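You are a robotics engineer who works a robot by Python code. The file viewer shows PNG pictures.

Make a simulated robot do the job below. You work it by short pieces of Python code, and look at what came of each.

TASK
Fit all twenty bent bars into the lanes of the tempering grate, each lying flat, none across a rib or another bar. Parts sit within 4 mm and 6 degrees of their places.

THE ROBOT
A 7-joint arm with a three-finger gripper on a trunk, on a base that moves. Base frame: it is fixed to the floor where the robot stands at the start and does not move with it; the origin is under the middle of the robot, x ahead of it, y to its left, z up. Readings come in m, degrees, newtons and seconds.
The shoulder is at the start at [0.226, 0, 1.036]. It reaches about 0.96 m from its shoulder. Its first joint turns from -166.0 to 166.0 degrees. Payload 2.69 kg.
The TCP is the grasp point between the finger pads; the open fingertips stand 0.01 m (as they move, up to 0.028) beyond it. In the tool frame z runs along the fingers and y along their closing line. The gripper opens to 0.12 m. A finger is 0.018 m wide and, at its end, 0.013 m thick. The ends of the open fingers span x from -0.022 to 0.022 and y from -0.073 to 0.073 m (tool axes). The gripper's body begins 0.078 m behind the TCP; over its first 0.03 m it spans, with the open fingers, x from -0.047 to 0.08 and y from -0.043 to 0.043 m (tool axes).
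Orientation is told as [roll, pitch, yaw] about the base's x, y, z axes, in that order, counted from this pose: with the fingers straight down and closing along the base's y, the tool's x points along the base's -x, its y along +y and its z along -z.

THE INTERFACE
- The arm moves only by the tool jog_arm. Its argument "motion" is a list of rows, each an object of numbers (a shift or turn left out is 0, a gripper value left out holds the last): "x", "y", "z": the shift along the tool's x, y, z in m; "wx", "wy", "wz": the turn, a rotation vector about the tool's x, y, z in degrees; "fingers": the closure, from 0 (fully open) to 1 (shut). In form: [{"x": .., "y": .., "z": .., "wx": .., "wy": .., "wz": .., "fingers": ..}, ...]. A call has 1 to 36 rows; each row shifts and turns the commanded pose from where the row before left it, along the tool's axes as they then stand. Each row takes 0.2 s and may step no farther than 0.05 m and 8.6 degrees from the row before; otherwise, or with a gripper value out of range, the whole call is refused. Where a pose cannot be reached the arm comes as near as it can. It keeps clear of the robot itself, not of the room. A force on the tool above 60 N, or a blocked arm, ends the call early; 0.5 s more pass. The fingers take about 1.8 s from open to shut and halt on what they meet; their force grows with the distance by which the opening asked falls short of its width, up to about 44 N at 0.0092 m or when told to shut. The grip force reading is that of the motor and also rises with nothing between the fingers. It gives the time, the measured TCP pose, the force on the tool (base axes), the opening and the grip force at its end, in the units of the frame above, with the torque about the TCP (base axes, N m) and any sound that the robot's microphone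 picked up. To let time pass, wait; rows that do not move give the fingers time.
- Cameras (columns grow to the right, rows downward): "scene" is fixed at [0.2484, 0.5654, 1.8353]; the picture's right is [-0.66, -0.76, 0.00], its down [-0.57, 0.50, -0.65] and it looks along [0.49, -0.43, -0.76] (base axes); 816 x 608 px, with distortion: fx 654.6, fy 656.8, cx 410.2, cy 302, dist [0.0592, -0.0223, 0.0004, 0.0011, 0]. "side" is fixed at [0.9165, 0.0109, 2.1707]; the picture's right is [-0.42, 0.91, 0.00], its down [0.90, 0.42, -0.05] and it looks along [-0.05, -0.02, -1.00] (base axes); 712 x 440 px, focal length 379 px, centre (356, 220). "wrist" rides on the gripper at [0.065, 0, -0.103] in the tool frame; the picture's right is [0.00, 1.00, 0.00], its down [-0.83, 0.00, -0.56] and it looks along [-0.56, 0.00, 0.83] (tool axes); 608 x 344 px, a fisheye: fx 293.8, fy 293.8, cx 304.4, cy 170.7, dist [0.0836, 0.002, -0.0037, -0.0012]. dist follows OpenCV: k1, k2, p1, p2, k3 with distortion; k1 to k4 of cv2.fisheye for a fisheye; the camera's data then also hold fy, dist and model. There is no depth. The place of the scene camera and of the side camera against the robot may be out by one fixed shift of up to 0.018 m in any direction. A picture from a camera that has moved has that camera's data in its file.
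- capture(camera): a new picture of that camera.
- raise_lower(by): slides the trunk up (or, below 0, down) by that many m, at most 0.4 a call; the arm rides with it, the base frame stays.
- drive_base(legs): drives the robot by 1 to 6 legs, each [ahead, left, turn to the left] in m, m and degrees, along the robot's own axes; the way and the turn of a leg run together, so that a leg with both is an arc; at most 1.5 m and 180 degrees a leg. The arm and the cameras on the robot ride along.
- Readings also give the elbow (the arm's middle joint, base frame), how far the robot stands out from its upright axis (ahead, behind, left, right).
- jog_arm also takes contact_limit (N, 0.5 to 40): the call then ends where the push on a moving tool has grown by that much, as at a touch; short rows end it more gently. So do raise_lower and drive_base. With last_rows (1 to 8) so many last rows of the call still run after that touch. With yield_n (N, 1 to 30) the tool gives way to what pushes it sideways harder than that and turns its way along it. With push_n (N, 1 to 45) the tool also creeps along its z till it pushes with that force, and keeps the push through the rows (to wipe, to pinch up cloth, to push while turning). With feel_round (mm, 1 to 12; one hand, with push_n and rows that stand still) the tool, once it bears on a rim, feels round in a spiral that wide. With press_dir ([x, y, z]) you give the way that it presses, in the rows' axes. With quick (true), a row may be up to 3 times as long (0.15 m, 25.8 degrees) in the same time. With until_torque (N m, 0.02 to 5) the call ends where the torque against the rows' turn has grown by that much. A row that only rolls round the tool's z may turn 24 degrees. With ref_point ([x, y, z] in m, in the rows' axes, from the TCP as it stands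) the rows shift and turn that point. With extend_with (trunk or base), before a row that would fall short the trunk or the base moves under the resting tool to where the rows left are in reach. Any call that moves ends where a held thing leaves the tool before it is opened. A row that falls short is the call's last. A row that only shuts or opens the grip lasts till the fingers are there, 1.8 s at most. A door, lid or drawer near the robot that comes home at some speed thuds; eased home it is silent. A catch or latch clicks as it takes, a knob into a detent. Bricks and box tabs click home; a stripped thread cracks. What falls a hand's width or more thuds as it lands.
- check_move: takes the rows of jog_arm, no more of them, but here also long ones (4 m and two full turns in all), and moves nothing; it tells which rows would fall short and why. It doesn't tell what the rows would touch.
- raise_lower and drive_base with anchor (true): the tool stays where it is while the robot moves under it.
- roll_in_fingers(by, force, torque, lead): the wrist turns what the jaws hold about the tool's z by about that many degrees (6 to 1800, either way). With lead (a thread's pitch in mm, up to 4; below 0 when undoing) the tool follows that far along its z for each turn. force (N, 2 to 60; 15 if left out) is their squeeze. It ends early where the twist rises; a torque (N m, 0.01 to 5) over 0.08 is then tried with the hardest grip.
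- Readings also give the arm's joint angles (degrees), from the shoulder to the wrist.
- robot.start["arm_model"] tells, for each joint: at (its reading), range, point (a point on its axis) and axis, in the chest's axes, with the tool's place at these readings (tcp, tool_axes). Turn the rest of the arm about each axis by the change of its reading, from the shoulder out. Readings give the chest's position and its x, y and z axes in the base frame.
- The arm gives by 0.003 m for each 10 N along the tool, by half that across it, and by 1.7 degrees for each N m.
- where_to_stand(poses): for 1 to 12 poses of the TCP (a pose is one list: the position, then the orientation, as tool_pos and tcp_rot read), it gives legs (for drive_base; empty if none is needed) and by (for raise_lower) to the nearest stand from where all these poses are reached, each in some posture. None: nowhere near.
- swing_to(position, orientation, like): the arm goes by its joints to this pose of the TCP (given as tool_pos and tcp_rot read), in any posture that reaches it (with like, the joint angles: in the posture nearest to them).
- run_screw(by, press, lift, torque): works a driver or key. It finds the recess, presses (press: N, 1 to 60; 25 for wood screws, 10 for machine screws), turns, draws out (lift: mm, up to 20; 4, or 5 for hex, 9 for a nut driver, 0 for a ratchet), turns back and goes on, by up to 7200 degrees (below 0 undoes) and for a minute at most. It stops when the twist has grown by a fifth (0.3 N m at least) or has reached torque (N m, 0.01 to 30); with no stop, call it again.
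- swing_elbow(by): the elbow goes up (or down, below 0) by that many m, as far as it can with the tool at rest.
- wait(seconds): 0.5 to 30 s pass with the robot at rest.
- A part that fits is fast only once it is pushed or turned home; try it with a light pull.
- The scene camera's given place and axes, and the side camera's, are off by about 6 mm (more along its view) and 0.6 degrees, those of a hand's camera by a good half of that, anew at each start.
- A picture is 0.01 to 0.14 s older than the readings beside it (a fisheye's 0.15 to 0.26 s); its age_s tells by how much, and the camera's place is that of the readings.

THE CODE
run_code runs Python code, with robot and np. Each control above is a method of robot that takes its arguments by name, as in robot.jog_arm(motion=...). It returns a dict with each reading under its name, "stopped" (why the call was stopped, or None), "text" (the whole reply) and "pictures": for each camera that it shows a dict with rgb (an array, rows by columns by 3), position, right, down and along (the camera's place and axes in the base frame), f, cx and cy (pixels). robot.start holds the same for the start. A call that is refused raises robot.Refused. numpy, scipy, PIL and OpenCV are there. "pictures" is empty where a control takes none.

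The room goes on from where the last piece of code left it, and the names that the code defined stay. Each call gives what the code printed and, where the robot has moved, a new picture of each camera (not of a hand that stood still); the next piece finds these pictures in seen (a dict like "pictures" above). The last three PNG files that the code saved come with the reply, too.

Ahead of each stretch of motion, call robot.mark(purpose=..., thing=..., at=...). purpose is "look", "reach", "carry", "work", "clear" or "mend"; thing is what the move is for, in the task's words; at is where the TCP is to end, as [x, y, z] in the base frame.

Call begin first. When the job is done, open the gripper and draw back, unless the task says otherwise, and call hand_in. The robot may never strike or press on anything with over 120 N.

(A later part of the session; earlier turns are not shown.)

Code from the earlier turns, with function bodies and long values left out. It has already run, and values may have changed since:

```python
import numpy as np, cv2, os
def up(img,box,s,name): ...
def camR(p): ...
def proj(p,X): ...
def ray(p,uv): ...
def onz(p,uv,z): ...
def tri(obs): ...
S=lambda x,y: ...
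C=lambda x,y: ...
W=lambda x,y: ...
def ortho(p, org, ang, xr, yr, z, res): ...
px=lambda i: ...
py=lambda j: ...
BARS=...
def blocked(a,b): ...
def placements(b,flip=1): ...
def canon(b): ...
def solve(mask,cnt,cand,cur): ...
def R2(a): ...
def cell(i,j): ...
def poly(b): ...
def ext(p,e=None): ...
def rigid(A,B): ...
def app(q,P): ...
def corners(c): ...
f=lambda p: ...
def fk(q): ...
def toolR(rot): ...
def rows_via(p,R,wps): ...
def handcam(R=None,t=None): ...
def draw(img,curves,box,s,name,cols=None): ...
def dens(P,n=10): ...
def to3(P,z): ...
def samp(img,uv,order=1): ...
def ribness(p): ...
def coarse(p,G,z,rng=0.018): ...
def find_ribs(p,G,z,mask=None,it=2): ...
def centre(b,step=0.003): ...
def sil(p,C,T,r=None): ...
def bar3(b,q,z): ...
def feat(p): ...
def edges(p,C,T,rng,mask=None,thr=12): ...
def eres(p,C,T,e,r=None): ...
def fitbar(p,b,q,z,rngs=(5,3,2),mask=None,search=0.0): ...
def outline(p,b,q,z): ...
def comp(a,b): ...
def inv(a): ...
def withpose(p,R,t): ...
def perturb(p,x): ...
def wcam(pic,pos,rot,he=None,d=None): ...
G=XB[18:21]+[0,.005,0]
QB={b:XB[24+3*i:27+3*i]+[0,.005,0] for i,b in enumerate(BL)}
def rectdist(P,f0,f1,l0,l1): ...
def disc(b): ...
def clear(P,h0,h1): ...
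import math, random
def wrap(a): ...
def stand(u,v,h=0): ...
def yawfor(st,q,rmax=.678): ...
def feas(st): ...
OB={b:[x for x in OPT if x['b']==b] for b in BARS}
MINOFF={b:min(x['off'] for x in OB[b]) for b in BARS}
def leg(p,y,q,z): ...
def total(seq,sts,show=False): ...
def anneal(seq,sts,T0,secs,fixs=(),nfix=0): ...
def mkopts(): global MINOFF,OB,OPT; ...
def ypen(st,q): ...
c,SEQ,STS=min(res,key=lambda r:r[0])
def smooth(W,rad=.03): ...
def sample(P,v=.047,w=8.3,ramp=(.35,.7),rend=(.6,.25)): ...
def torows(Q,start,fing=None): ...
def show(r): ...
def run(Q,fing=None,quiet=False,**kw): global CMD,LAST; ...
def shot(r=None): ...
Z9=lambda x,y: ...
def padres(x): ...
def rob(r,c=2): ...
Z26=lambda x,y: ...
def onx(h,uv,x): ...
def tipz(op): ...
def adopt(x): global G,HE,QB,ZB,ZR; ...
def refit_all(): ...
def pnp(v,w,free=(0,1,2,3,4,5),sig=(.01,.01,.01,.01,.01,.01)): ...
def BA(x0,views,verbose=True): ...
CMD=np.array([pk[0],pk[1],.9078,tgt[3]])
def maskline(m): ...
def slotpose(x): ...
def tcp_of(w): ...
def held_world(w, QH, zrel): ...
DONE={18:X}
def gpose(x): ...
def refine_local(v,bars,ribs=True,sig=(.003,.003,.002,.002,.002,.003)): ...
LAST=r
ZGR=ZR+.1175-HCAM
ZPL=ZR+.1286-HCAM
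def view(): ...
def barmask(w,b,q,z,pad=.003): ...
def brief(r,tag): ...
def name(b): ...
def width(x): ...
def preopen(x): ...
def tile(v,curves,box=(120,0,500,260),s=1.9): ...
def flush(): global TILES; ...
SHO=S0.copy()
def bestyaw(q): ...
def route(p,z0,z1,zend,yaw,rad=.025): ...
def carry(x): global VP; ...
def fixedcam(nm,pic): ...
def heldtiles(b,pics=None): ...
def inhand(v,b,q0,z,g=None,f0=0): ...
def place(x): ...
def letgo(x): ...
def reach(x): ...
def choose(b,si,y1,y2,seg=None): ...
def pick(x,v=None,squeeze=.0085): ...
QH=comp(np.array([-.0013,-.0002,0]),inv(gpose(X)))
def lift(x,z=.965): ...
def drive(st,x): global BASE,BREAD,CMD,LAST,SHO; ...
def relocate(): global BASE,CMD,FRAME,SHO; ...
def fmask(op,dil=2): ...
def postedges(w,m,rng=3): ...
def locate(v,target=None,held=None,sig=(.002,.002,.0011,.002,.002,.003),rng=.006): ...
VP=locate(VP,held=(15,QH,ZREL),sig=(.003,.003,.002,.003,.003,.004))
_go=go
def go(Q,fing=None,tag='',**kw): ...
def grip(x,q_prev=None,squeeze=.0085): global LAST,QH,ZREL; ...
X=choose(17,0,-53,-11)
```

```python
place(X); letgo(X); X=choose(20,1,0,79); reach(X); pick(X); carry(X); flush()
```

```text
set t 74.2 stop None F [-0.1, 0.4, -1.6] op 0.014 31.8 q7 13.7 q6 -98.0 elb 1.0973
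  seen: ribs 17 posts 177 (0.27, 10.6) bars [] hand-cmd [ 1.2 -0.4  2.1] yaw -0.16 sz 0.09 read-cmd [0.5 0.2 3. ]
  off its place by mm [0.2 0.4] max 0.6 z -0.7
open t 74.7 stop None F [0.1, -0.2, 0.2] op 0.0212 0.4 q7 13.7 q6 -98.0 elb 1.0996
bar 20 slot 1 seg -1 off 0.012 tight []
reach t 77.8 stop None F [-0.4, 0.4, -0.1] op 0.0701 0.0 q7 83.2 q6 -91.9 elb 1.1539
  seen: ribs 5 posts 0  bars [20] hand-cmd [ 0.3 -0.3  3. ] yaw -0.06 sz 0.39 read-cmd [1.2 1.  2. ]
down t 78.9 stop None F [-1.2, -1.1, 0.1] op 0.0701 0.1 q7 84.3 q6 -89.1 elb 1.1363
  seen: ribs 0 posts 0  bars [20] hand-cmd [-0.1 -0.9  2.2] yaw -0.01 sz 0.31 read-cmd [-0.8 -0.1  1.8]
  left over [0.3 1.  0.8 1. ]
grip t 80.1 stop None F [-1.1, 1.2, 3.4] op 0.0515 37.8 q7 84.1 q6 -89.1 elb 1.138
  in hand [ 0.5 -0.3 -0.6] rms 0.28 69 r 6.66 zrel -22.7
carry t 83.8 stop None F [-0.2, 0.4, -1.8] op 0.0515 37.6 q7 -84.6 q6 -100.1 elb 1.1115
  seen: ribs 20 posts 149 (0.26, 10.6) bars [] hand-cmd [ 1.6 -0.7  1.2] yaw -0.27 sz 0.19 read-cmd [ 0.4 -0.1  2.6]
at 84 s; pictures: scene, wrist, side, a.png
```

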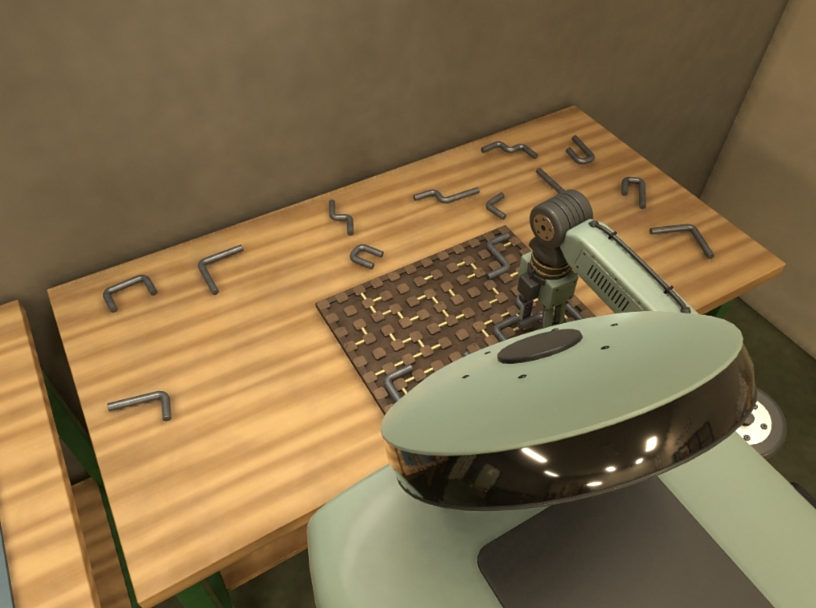

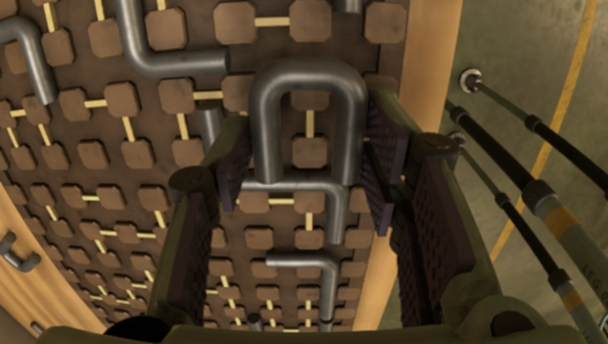

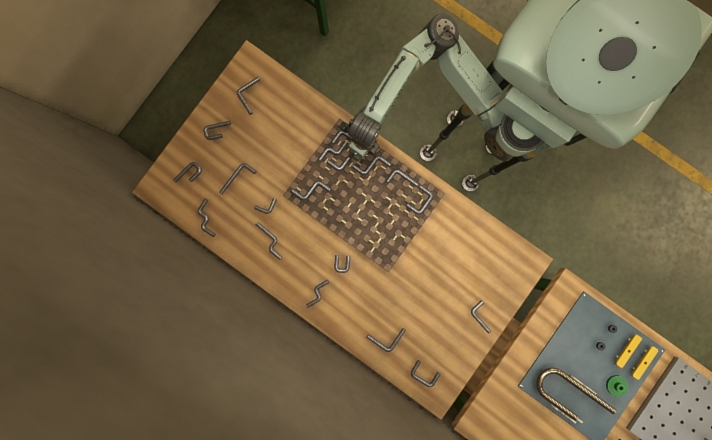

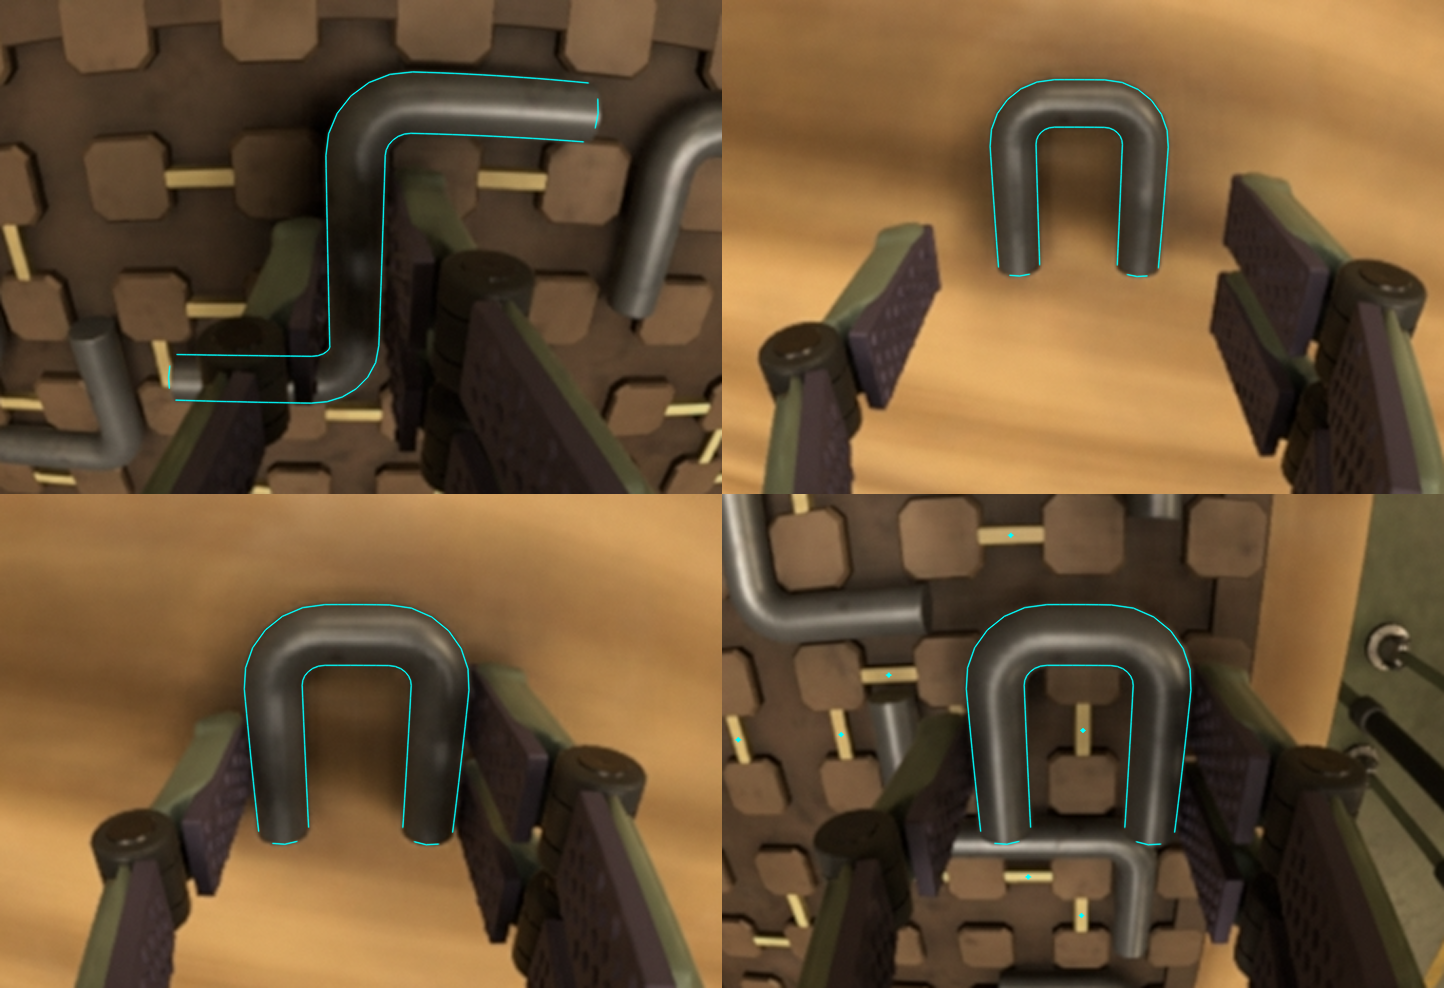

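```python
_tipz=tipz
def tipz(op): return max(_tipz(op),.0275) if op<.056 else _tipz(op)
place(X); letgo(X); lift(X); drive(stand(-.268,.392),OB[16][0]); relocate(); flush()
```

```text
set t 85.1 stop None F [0.2, 0.1, -0.6] op 0.0515 37.5 q7 -84.8 q6 -98.2 elb 1.0987
  seen: ribs 12 posts 155 (0.29, 10.6) bars [] hand-cmd [ 0.7 -0.8  2.3] yaw -0.04 sz 0.19 read-cmd [ 0.  -0.4  2.2]
  off its place by mm [-0.9 -0.1] max 1.0 z 1.0
open t 85.8 stop None F [0.4, 0.3, 0.0] op 0.06 0.5 q7 -84.8 q6 -98.2 elb 1.0974
lift t 86.8 stop None F [-0.3, -0.3, -0.6] op 0.06 0.0 q7 -85.4 q6 -101.5 elb 1.1214
leg [0.1163 0.1293] 0.04866943508097632
t 88.7 stop None pos [0.7894, 0.0299, 0.9663] rot [0.4, 0.2, 79.5] F [0.5, 0.0, -0.4] op 0.06 0.1 q [108.9, 102.2, -73.1, 110.3, 107.5, -101.5, -85.4] elb z 1.1228 tr 0.0
base [ 0.3671  0.4619 -0.1885] wanted [ 0.3662  0.4639 -0.1877]
CMD [0.7923 0.0295 0.965  1.3901] 79.64770095350046 shoulder in grate frame [-0.2635  0.3908  0.0009]
  seen: ribs 13 posts 193 (0.26, 10.5) bars [5] hand-cmd [-3.  -0.4  1.4] yaw -0.23 sz 0.13 read-cmd [-2.9  0.4  1.3]
frame [-0.0384 -0.4623  0.      0.    ] shoulder in grate frame [-0.2654  0.3908 -0.002 ]
at 89 s; pictures: scene, wrist, side, a.png
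```

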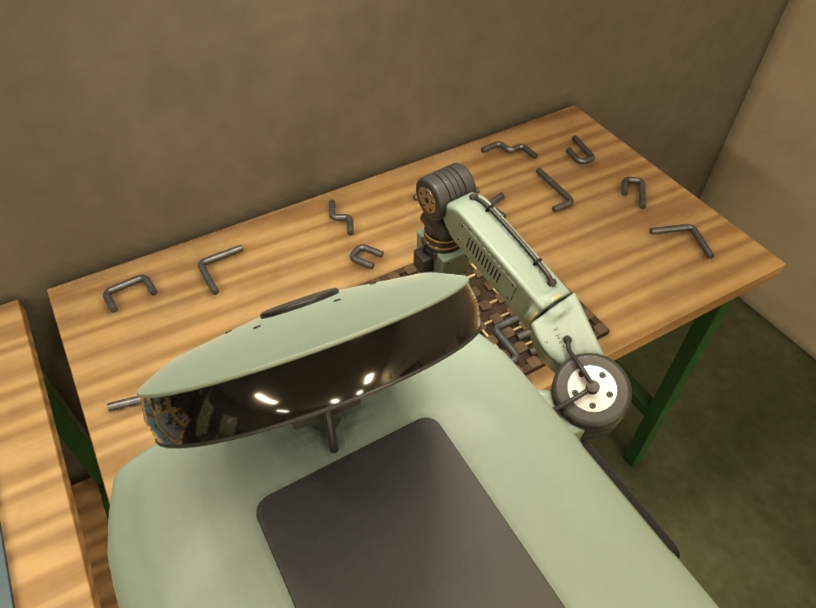

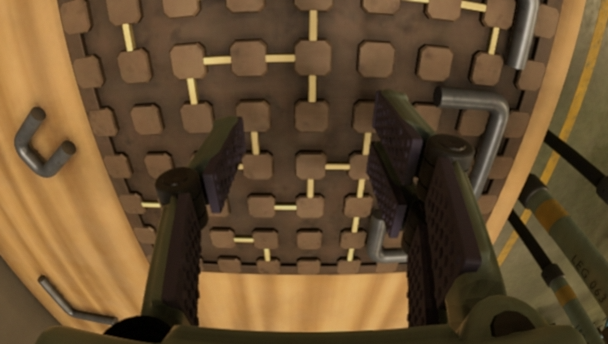

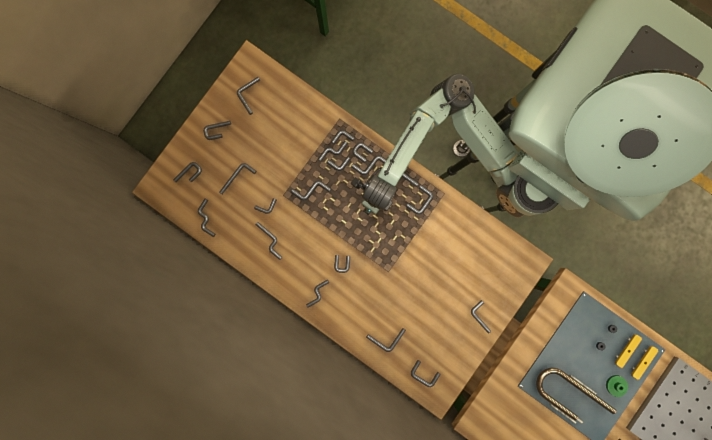

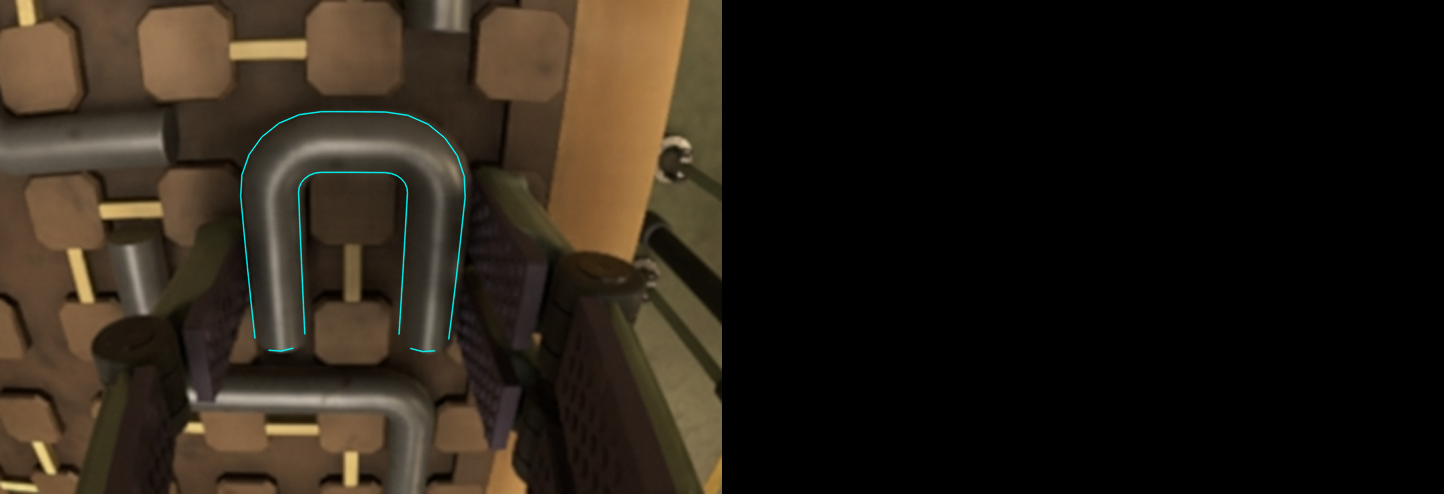

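```python
X=choose(16,3,67,-101); reach(X); pick(X); carry(X); flush()
```

```text
bar 16 slot 3 seg 0 off 0.013 tight []
reach t 92.0 stop None F [-0.1, 0.2, 0.3] op 0.0321 0.1 q7 2.4 q6 -90.2 elb 1.1641
  seen: ribs 0 posts 0  bars [1, 16] hand-cmd [-0.9  1.9  0.6] yaw -0.04 sz 0.51 read-cmd [-0.1  1.3 -0.6]
down t 93.0 stop None F [-0.7, -0.3, -0.2] op 0.0321 0.1 q7 3.1 q6 -88.0 elb 1.145
  seen: ribs 0 posts 0  bars [16] hand-cmd [-0.5  0.6  1.2] yaw -0.01 sz 0.42 read-cmd [-1.2  0.5  0.2]
  left over [-0.3  1.6 -0.6  1.3]
grip t 94.0 stop None F [-0.4, 0.7, -0.9] op 0.0139 32.0 q7 3.1 q6 -88.0 elb 1.1474
  in hand [1.8 0.1 2.4] rms 0.33 55 r 6.72 zrel -24.7
carry t 99.5 stop None F [-0.2, -0.4, -1.8] op 0.0139 32.1 q7 109.5 q6 -91.7 elb 1.159
  seen: ribs 11 posts 128 (0.21, 10.6) bars [5] hand-cmd [0.7 0.1 0.6] yaw 0.27 sz 0.14 read-cmd [ 0.7 -0.3  0.4]
at 99 s; pictures: scene, wrist, side, a.png
```

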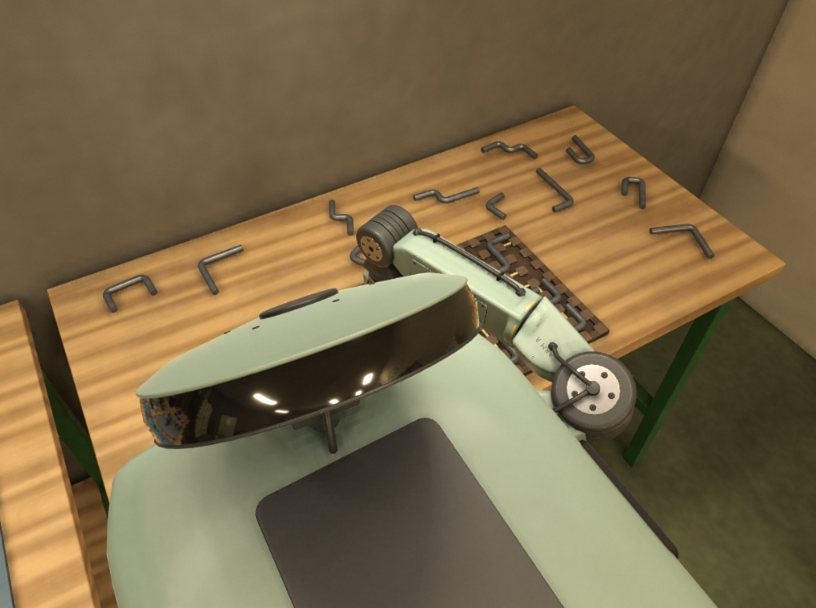

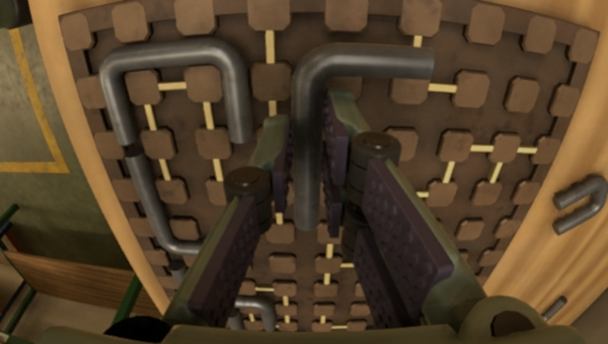

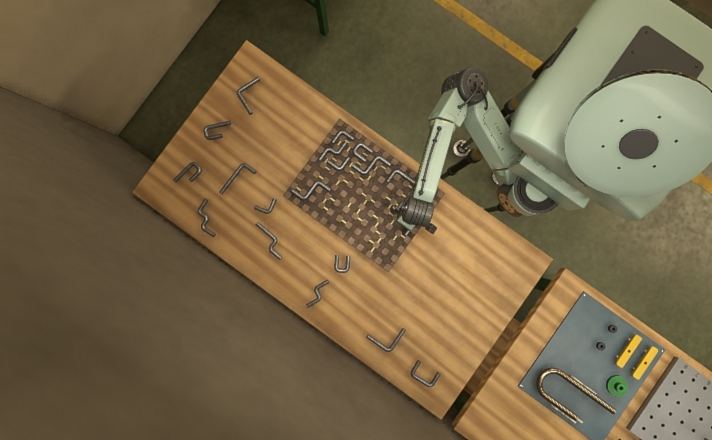

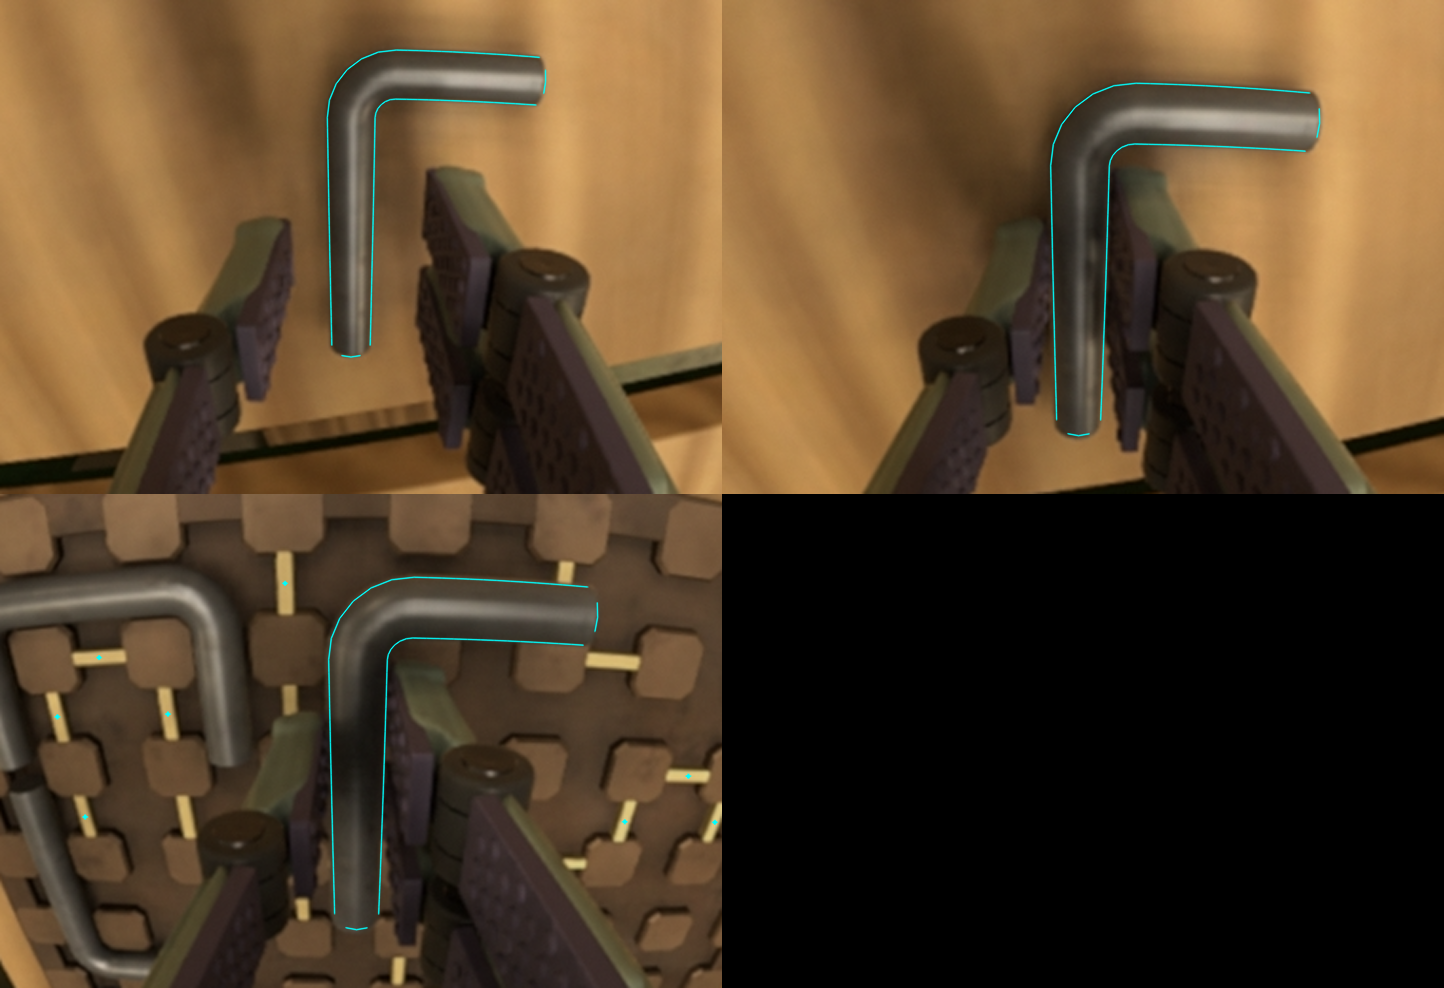

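```python
place(X); letgo(X); X=choose(1,14,-96,79); print(np.linalg.norm(comp(QB[1],gpose(X))[:2]-SHO[:2])); reach(X); pick(X); carry(X); flush()
```

```text
set t 100.5 stop None F [-0.3, -0.5, -1.6] op 0.0139 31.8 q7 110.5 q6 -89.9 elb 1.1475
  seen: ribs 11 posts 144 (0.29, 10.6) bars [5] hand-cmd [1.6 0.7 1.3] yaw 0.11 sz 0.1 read-cmd [ 0.1 -0.3  0.9]
  off its place by mm [0.9 0.6] max 1.1 z 0.7
open t 101.1 stop None F [0.3, 0.5, -0.5] op 0.0224 0.2 q7 110.5 q6 -89.9 elb 1.1475
bar 1 slot 14 seg 1 off 0.014 tight []
0.6679995102939843
reach t 104.7 stop None F [-0.4, -0.5, -0.9] op 0.0318 0.1 q7 120.4 q6 -96.9 elb 1.1275
  seen: ribs 0 posts 0  bars [1, 2] hand-cmd [ 0.8  1.2 -1.8] yaw 0.0 sz 0.4 read-cmd [ 0.4  0.1 -2.5]
down t 105.8 stop None F [0.9, -0.2, -0.1] op 0.0318 0.1 q7 121.7 q6 -93.6 elb 1.112
  seen: ribs 0 posts 0  bars [1, 2] hand-cmd [ 0.7  1.7 -1.2] yaw 0.05 sz 0.3 read-cmd [-0.1  1.8 -2.8]
  left over [ 0.2 -0.6 -0.6 -1. ]
grip t 106.8 stop None F [-0.3, -1.2, 0.1] op 0.0139 36.4 q7 121.7 q6 -93.6 elb 1.1168
  in hand [ 0.7 -0.5 -0.1] rms 0.39 56 r 6.68 zrel -24.7
carry t 112.3 stop None F [1.5, -0.5, -1.6] op 0.0139 38.0 q7 -97.3 q6 -100.6 elb 1.1127
  seen: ribs 10 posts 150 (0.29, 10.6) bars [5] hand-cmd [0.  1.9 1.3] yaw 0.16 sz 0.1 read-cmd [-0.8  2.   1.5]
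at 112 s; pictures: scene, wrist, side, a.png
```

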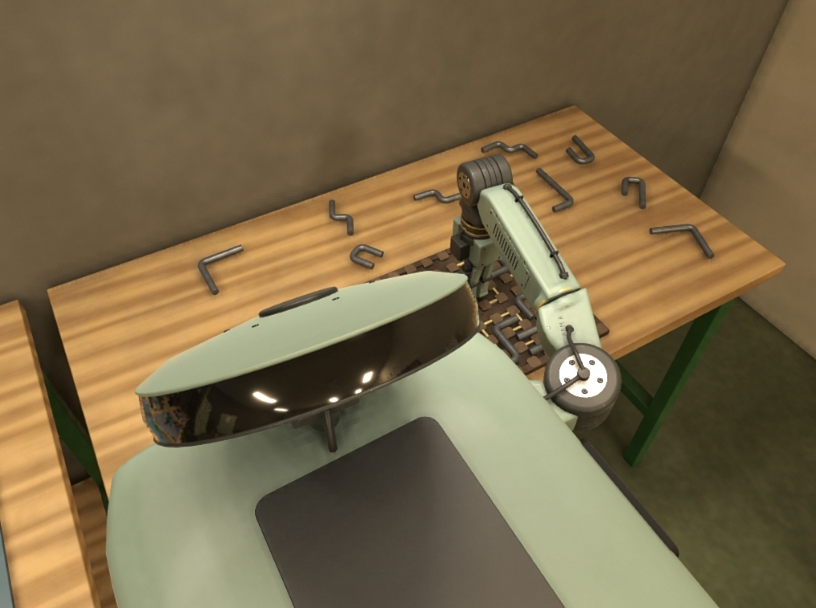

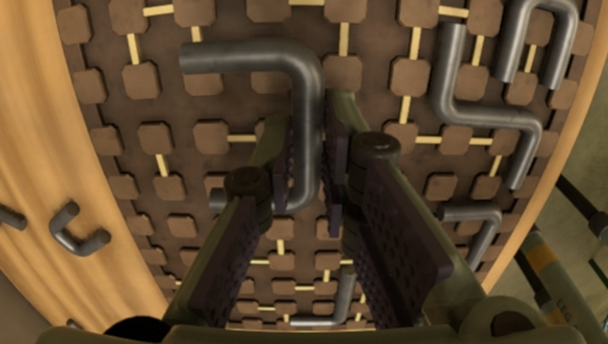

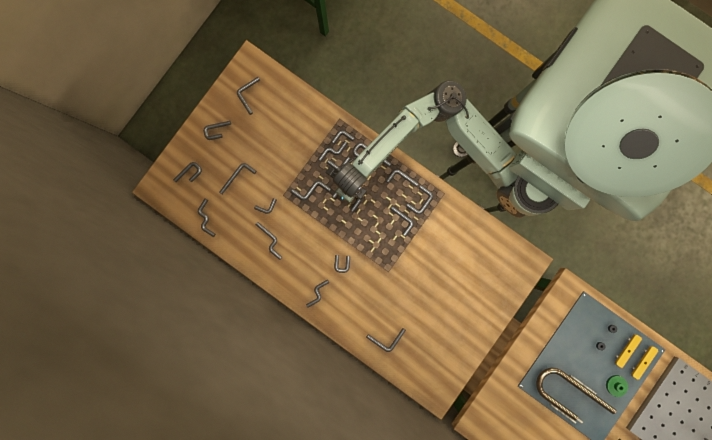

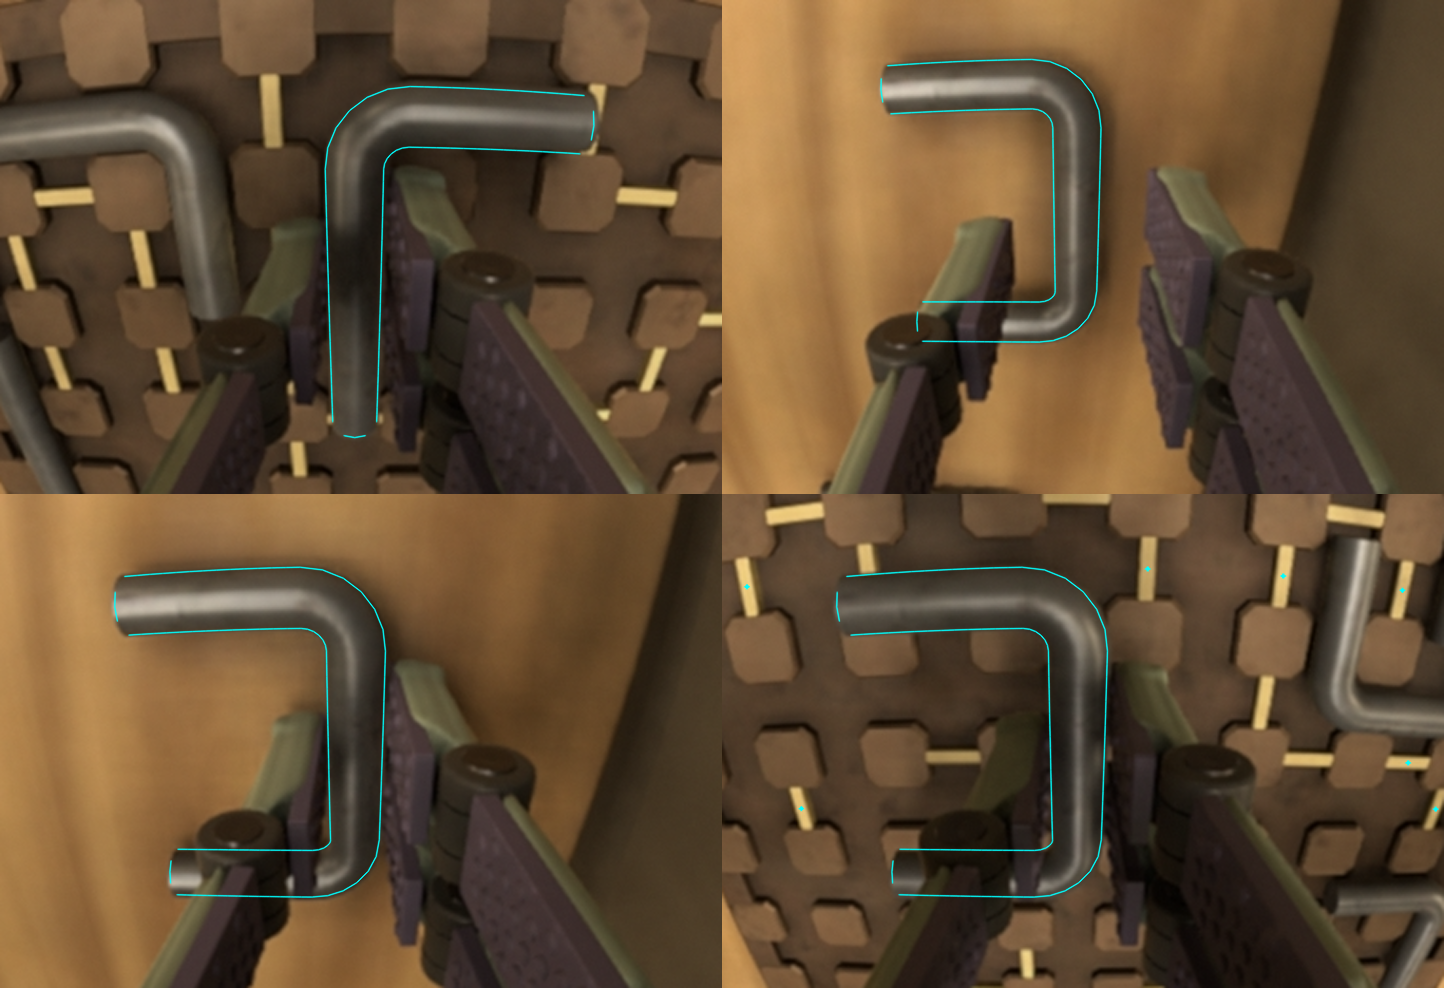

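```python
place(X); letgo(X); X=choose(2,15,80,79); reach(X); pick(X,squeeze=.0095); carry(X); flush()
```

```text
set t 113.8 stop None F [-0.6, 0.1, -1.6] op 0.0139 38.2 q7 -97.3 q6 -98.5 elb 1.1003
  seen: ribs 14 posts 152 (0.29, 10.6) bars [5] hand-cmd [1.8 0.4 1.1] yaw 0.19 sz 0.08 read-cmd [1.1 1.4 2.3]
  off its place by mm [ 1.7 -1.5] max 2.3 z -0.2
Traceback (most recent call last):
  File "code46", line 2, in <module>
    place(X); letgo(X); X=choose(2,15,80,79); reach(X); pick(X,squeeze=.0095); carry(X); flush()
    ~~~~~^^^
  File "code34", line 17, in place
    assert em<.0022 and r['force'][2]<7 and v['z']-zp<.0025,'check'
           ^^^^^^^^^^^^^^^^^^^^^^^^^^^^^^^^^^^^^^^^^^^^^^^^
AssertionError: check
at 114 s; pictures: scene, wrist, side
```

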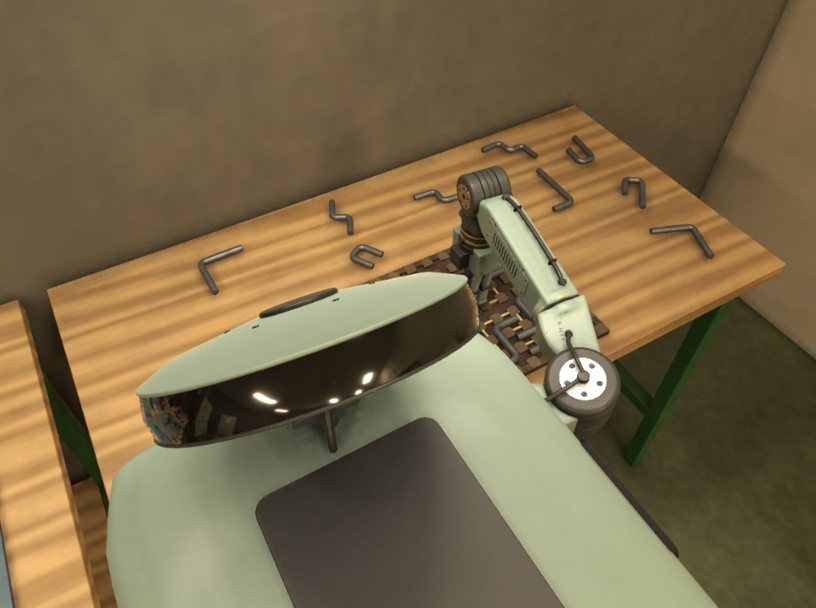

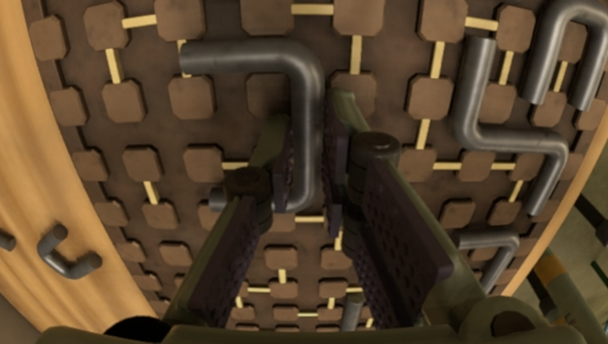

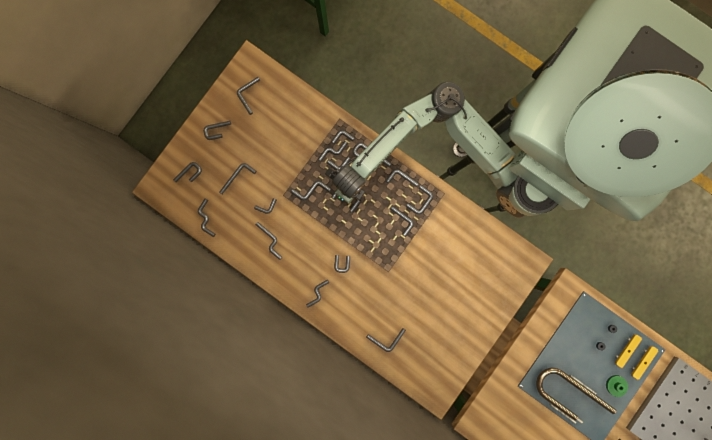

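```python
def placed_err(x):
    b=x['b']; slot=comp(G,slotpose(x)); v=locate(view(),held=(b,QH,ZREL),sig=(.003,.003,.002,.003,.003,.004))
    err=app(comp(v['H'],QH),ext(poly(b)))-app(slot,ext(poly(b))); em=np.linalg.norm(err,axis=1).max(); want=comp(slot,inv(QH))
    d=np.array([want[0]-v['H'][0],want[1]-v['H'][1],ZPL-v['z'],wrap(want[2]-v['H'][2])])
    print('  off its place by mm',(err.mean(0)*1e3).round(1),'max',round(em*1e3,1),'z',round(-d[2]*1e3,1)); return v,em,d,slot
def settle(x):
    b=x['b']; v,em,d,slot=placed_err(x); assert em<.0035 and LAST['force'][2]<7 and -d[2]<.003,'check'
    if em>.0018 or -d[2]>.0017:
        d[2]=min(0,d[2]+.0005); t=CMD+.8*d; robot.mark(purpose='carry',thing=name(b),at=t[:3].tolist())
        go([t,t],tag='centre'); v,em,d,slot=placed_err(x)
    tile(v,outline(v['w'],b,slot,v['z']+ZREL)); assert em<.002 and LAST['force'][2]<7,'check'
def place(x):
    b=x['b']; slot=comp(G,slotpose(x)); want=comp(slot,inv(QH)); v=VP
    d=np.array([want[0]-v['H'][0],want[1]-v['H'][1],ZPL-v['z'],wrap(want[2]-v['H'][2])]); assert np.hypot(d[0],d[1])<.012 and abs(d[3])<.04,d
    t=CMD+d; robot.mark(purpose='carry',thing=name(b),at=t[:3].tolist())
    go(sample(smooth([CMD,t+[0,0,.013,0],t],.004),v=.011,ramp=(.7,),rend=(.45,.12)),tag='set'); settle(x)
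settle(X); letgo(X); X=choose(2,15,80,79); reach(X); pick(X,squeeze=.0095); carry(X); flush()
```

```text
seen: ribs 14 posts 152 (0.3, 10.6) bars [5] hand-cmd [1.8 0.4 1.1] yaw 0.2 sz 0.08 read-cmd [1.1 1.4 2.3]
  off its place by mm [ 1.7 -1.5] max 2.3 z -0.2
centre t 114.2 stop None F [0.6, -0.2, -2.3] op 0.0139 37.6 q7 -97.2 q6 -98.5 elb 1.1006
  seen: ribs 12 posts 157 (0.31, 10.6) bars [5] hand-cmd [ 2.2 -0.4  1.2] yaw 0.2 sz 0.08 read-cmd [0.2 0.1 1.6]
  off its place by mm [ 0.7 -1.1] max 1.3 z -0.1
open t 114.8 stop None F [-0.5, 1.0, 0.0] op 0.022 0.1 q7 -97.2 q6 -98.6 elb 1.1007
bar 2 slot 15 seg 1 off 0.027 tight []
reach t 118.4 stop None F [-0.1, 0.3, -0.1] op 0.0321 0.1 q7 -65.9 q6 -97.9 elb 1.1187
  seen: ribs 0 posts 0  bars [2] hand-cmd [ 0.3  0.6 -1.8] yaw -0.01 sz 0.47 read-cmd [ 0.5  1.  -2.8]
down t 119.4 stop None F [0.6, 0.0, -0.4] op 0.0321 0.1 q7 -64.9 q6 -94.9 elb 1.1091
  seen: ribs 0 posts 0  bars [2] hand-cmd [ 0.4  0.2 -0.8] yaw -0.04 sz 0.37 read-cmd [ 0.2  0.8 -2.6]
  left over [ 0.   0.7 -1.1  4.6]
grip t 120.5 stop None F [-0.7, -0.4, 0.7] op 0.0138 38.4 q7 -64.9 q6 -94.8 elb 1.1091
  in hand [0.8 0.1 1.6] rms 0.37 41 r 6.53 zrel -24.1
carry t 124.0 stop None F [0.7, -0.1, -2.7] op 0.0138 38.2 q7 -98.7 q6 -98.0 elb 1.1203
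  seen: ribs 18 posts 139 (0.27, 10.6) bars [] hand-cmd [1.  0.7 1.6] yaw -0.24 sz 0.1 read-cmd [ 0.1 -0.3  1. ]
at 124 s; pictures: scene, wrist, side, a.png
```

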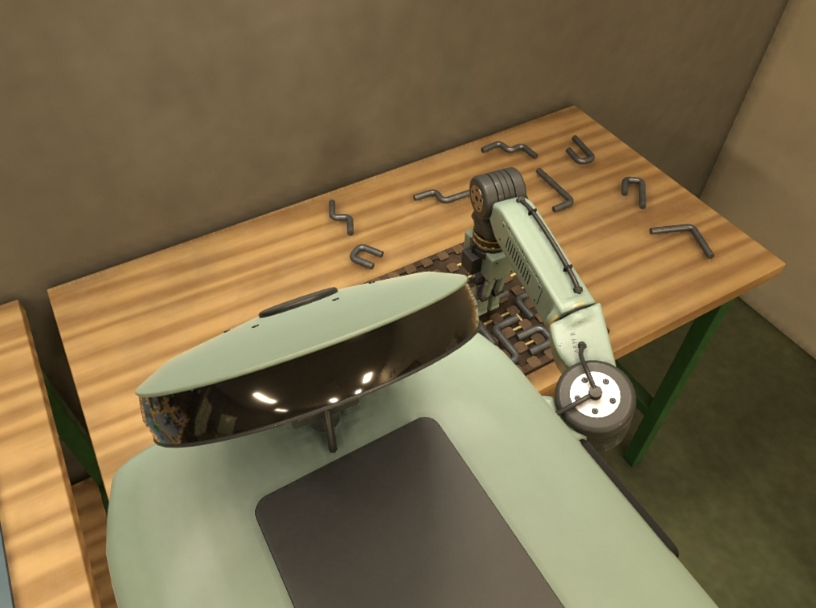

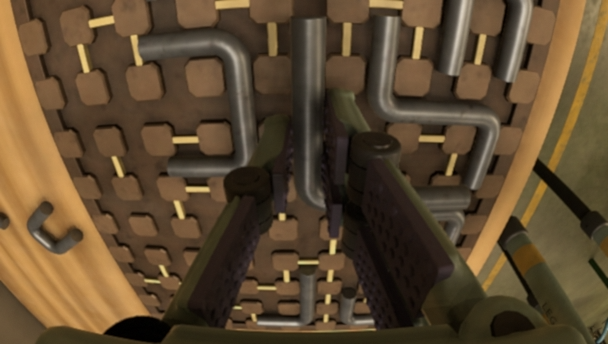

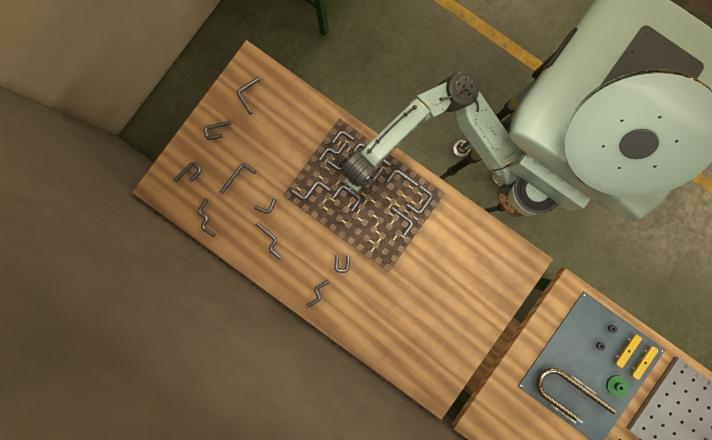

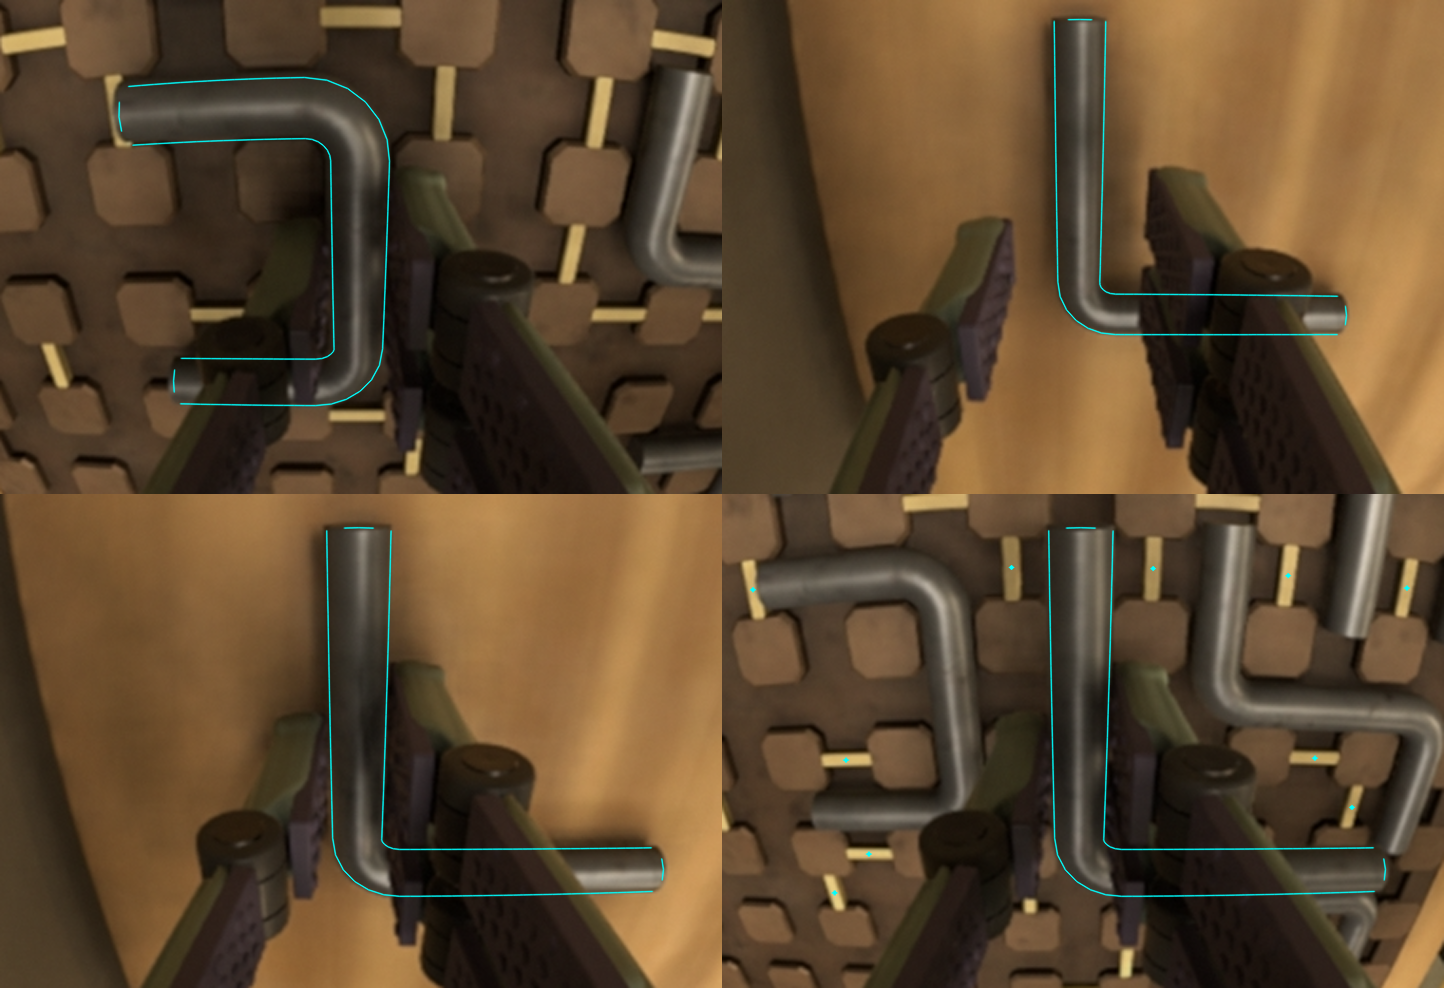

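```python
place(X); letgo(X); lift(X)
used={x['si'] for x in DONE.values()}
for b in BARS:
    if b not in DONE:
        OB[b]=[o for o in OB[b] if o['si'] not in used]
        for o in OB[b]:
            o['pick']=comp(QB[b],gpose(o)); o['place']=comp(comp(G,slotpose(o)),gpose(o)); o['pk']=tuple(map(float,o['pick'])); o['pl']=tuple(map(float,o['place']))
def total(seq,sts,show=False):
    Wd=tuple(stand(*sts[0])); p=(CMD[0]+Wd[0]-SHO[0],CMD[1]+Wd[1]-SHO[1]); y=CMD[3]; c=math.hypot(Wd[0]-SHO[0],Wd[1]-SHO[1])/.04; done=set(used)
    for k,x in seq:
        y1,p1=ypen(Wd,x['pk']); y2,p2=ypen(Wd,x['pl']); pt=12*sum(t in done for t in x['tight'])+(200 if k!=1 else 0); done.add(x['si'])
        c+=leg(p,y,x['pk'],y1)+leg(x['pk'],y1,x['pl'],y2)+p1+p2+pt+(x['off']-MINOFF[x['b']])*400
        if show: print('bar',x['b'],'slot',x['si'],'seg',x['seg'],'off %.3f'%x['off'],'yaw',round(math.degrees(y1)),round(math.degrees(y2)),'r %.2f %.2f'%(math.hypot(x['pk'][0]-Wd[0],x['pk'][1]-Wd[1]),math.hypot(x['pl'][0]-Wd[0],x['pl'][1]-Wd[1])),'pen %.1f %.1f %d'%(p1,p2,pt))
        p=x['pl']; y=y2
    return c
seq=[(1,x) for k,x in SEQ if x['b'] not in DONE]
res=[anneal(seq,[[-.272,-.17]],6,6) for _ in range(4)]; print([round(r[0],1) for r in res]); c,SEQ3,ST3=min(res,key=lambda r:r[0]); print(ST3); total(SEQ3,ST3,True)
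flush()
```

```text
set t 125.3 stop None F [0.0, -0.4, -1.7] op 0.0138 38.1 q7 -98.9 q6 -95.8 elb 1.1119
  seen: ribs 14 posts 150 (0.38, 10.6) bars [5] hand-cmd [1.5 0.2 0.2] yaw -0.02 sz 0.09 read-cmd [-0.2  1.4  1.4]
  off its place by mm [ 0.4 -0.6] max 0.8 z -1.4
open t 125.9 stop None F [-0.2, -0.7, 0.4] op 0.022 0.0 q7 -98.9 q6 -95.9 elb 1.1119
lift t 127.0 stop None F [-0.4, 0.8, 1.0] op 0.022 0.0 q7 -99.7 q6 -99.6 elb 1.1348
[215.9, 216.0, 216.0, 216.0]
[[-0.27450146030081973, -0.14729330073515978]]
bar 14 slot 17 seg 0 off 0.027 yaw 58 -11 r 0.46 0.33 pen 0.0 0.0 0
bar 8 slot 5 seg -1 off 0.004 yaw -19 169 r 0.67 0.49 pen 0.0 0.0 0
bar 4 slot 18 seg 2 off 0.036 yaw 144 169 r 0.64 0.29 pen 0.0 0.0 0
bar 12 slot 6 seg -1 off 0.004 yaw 127 79 r 0.56 0.32 pen 0.0 0.0 0
bar 9 slot 16 seg 1 off 0.022 yaw 2 -11 r 0.49 0.36 pen 0.0 0.0 0
bar 10 slot 13 seg 0 off 0.007 yaw -12 79 r 0.53 0.41 pen 0.0 0.0 0
bar 7 slot 12 seg 3 off 0.053 yaw -7 -11 r 0.67 0.35 pen 0.0 0.0 0
bar 5 slot 4 seg -1 off 0.012 yaw 20 -11 r 0.55 0.41 pen 0.0 0.0 0
bar 6 slot 11 seg 2 off 0.025 yaw -104 79 r 0.57 0.46 pen 0.0 0.0 0
at 127 s; pictures: scene, wrist, side, a.png
```

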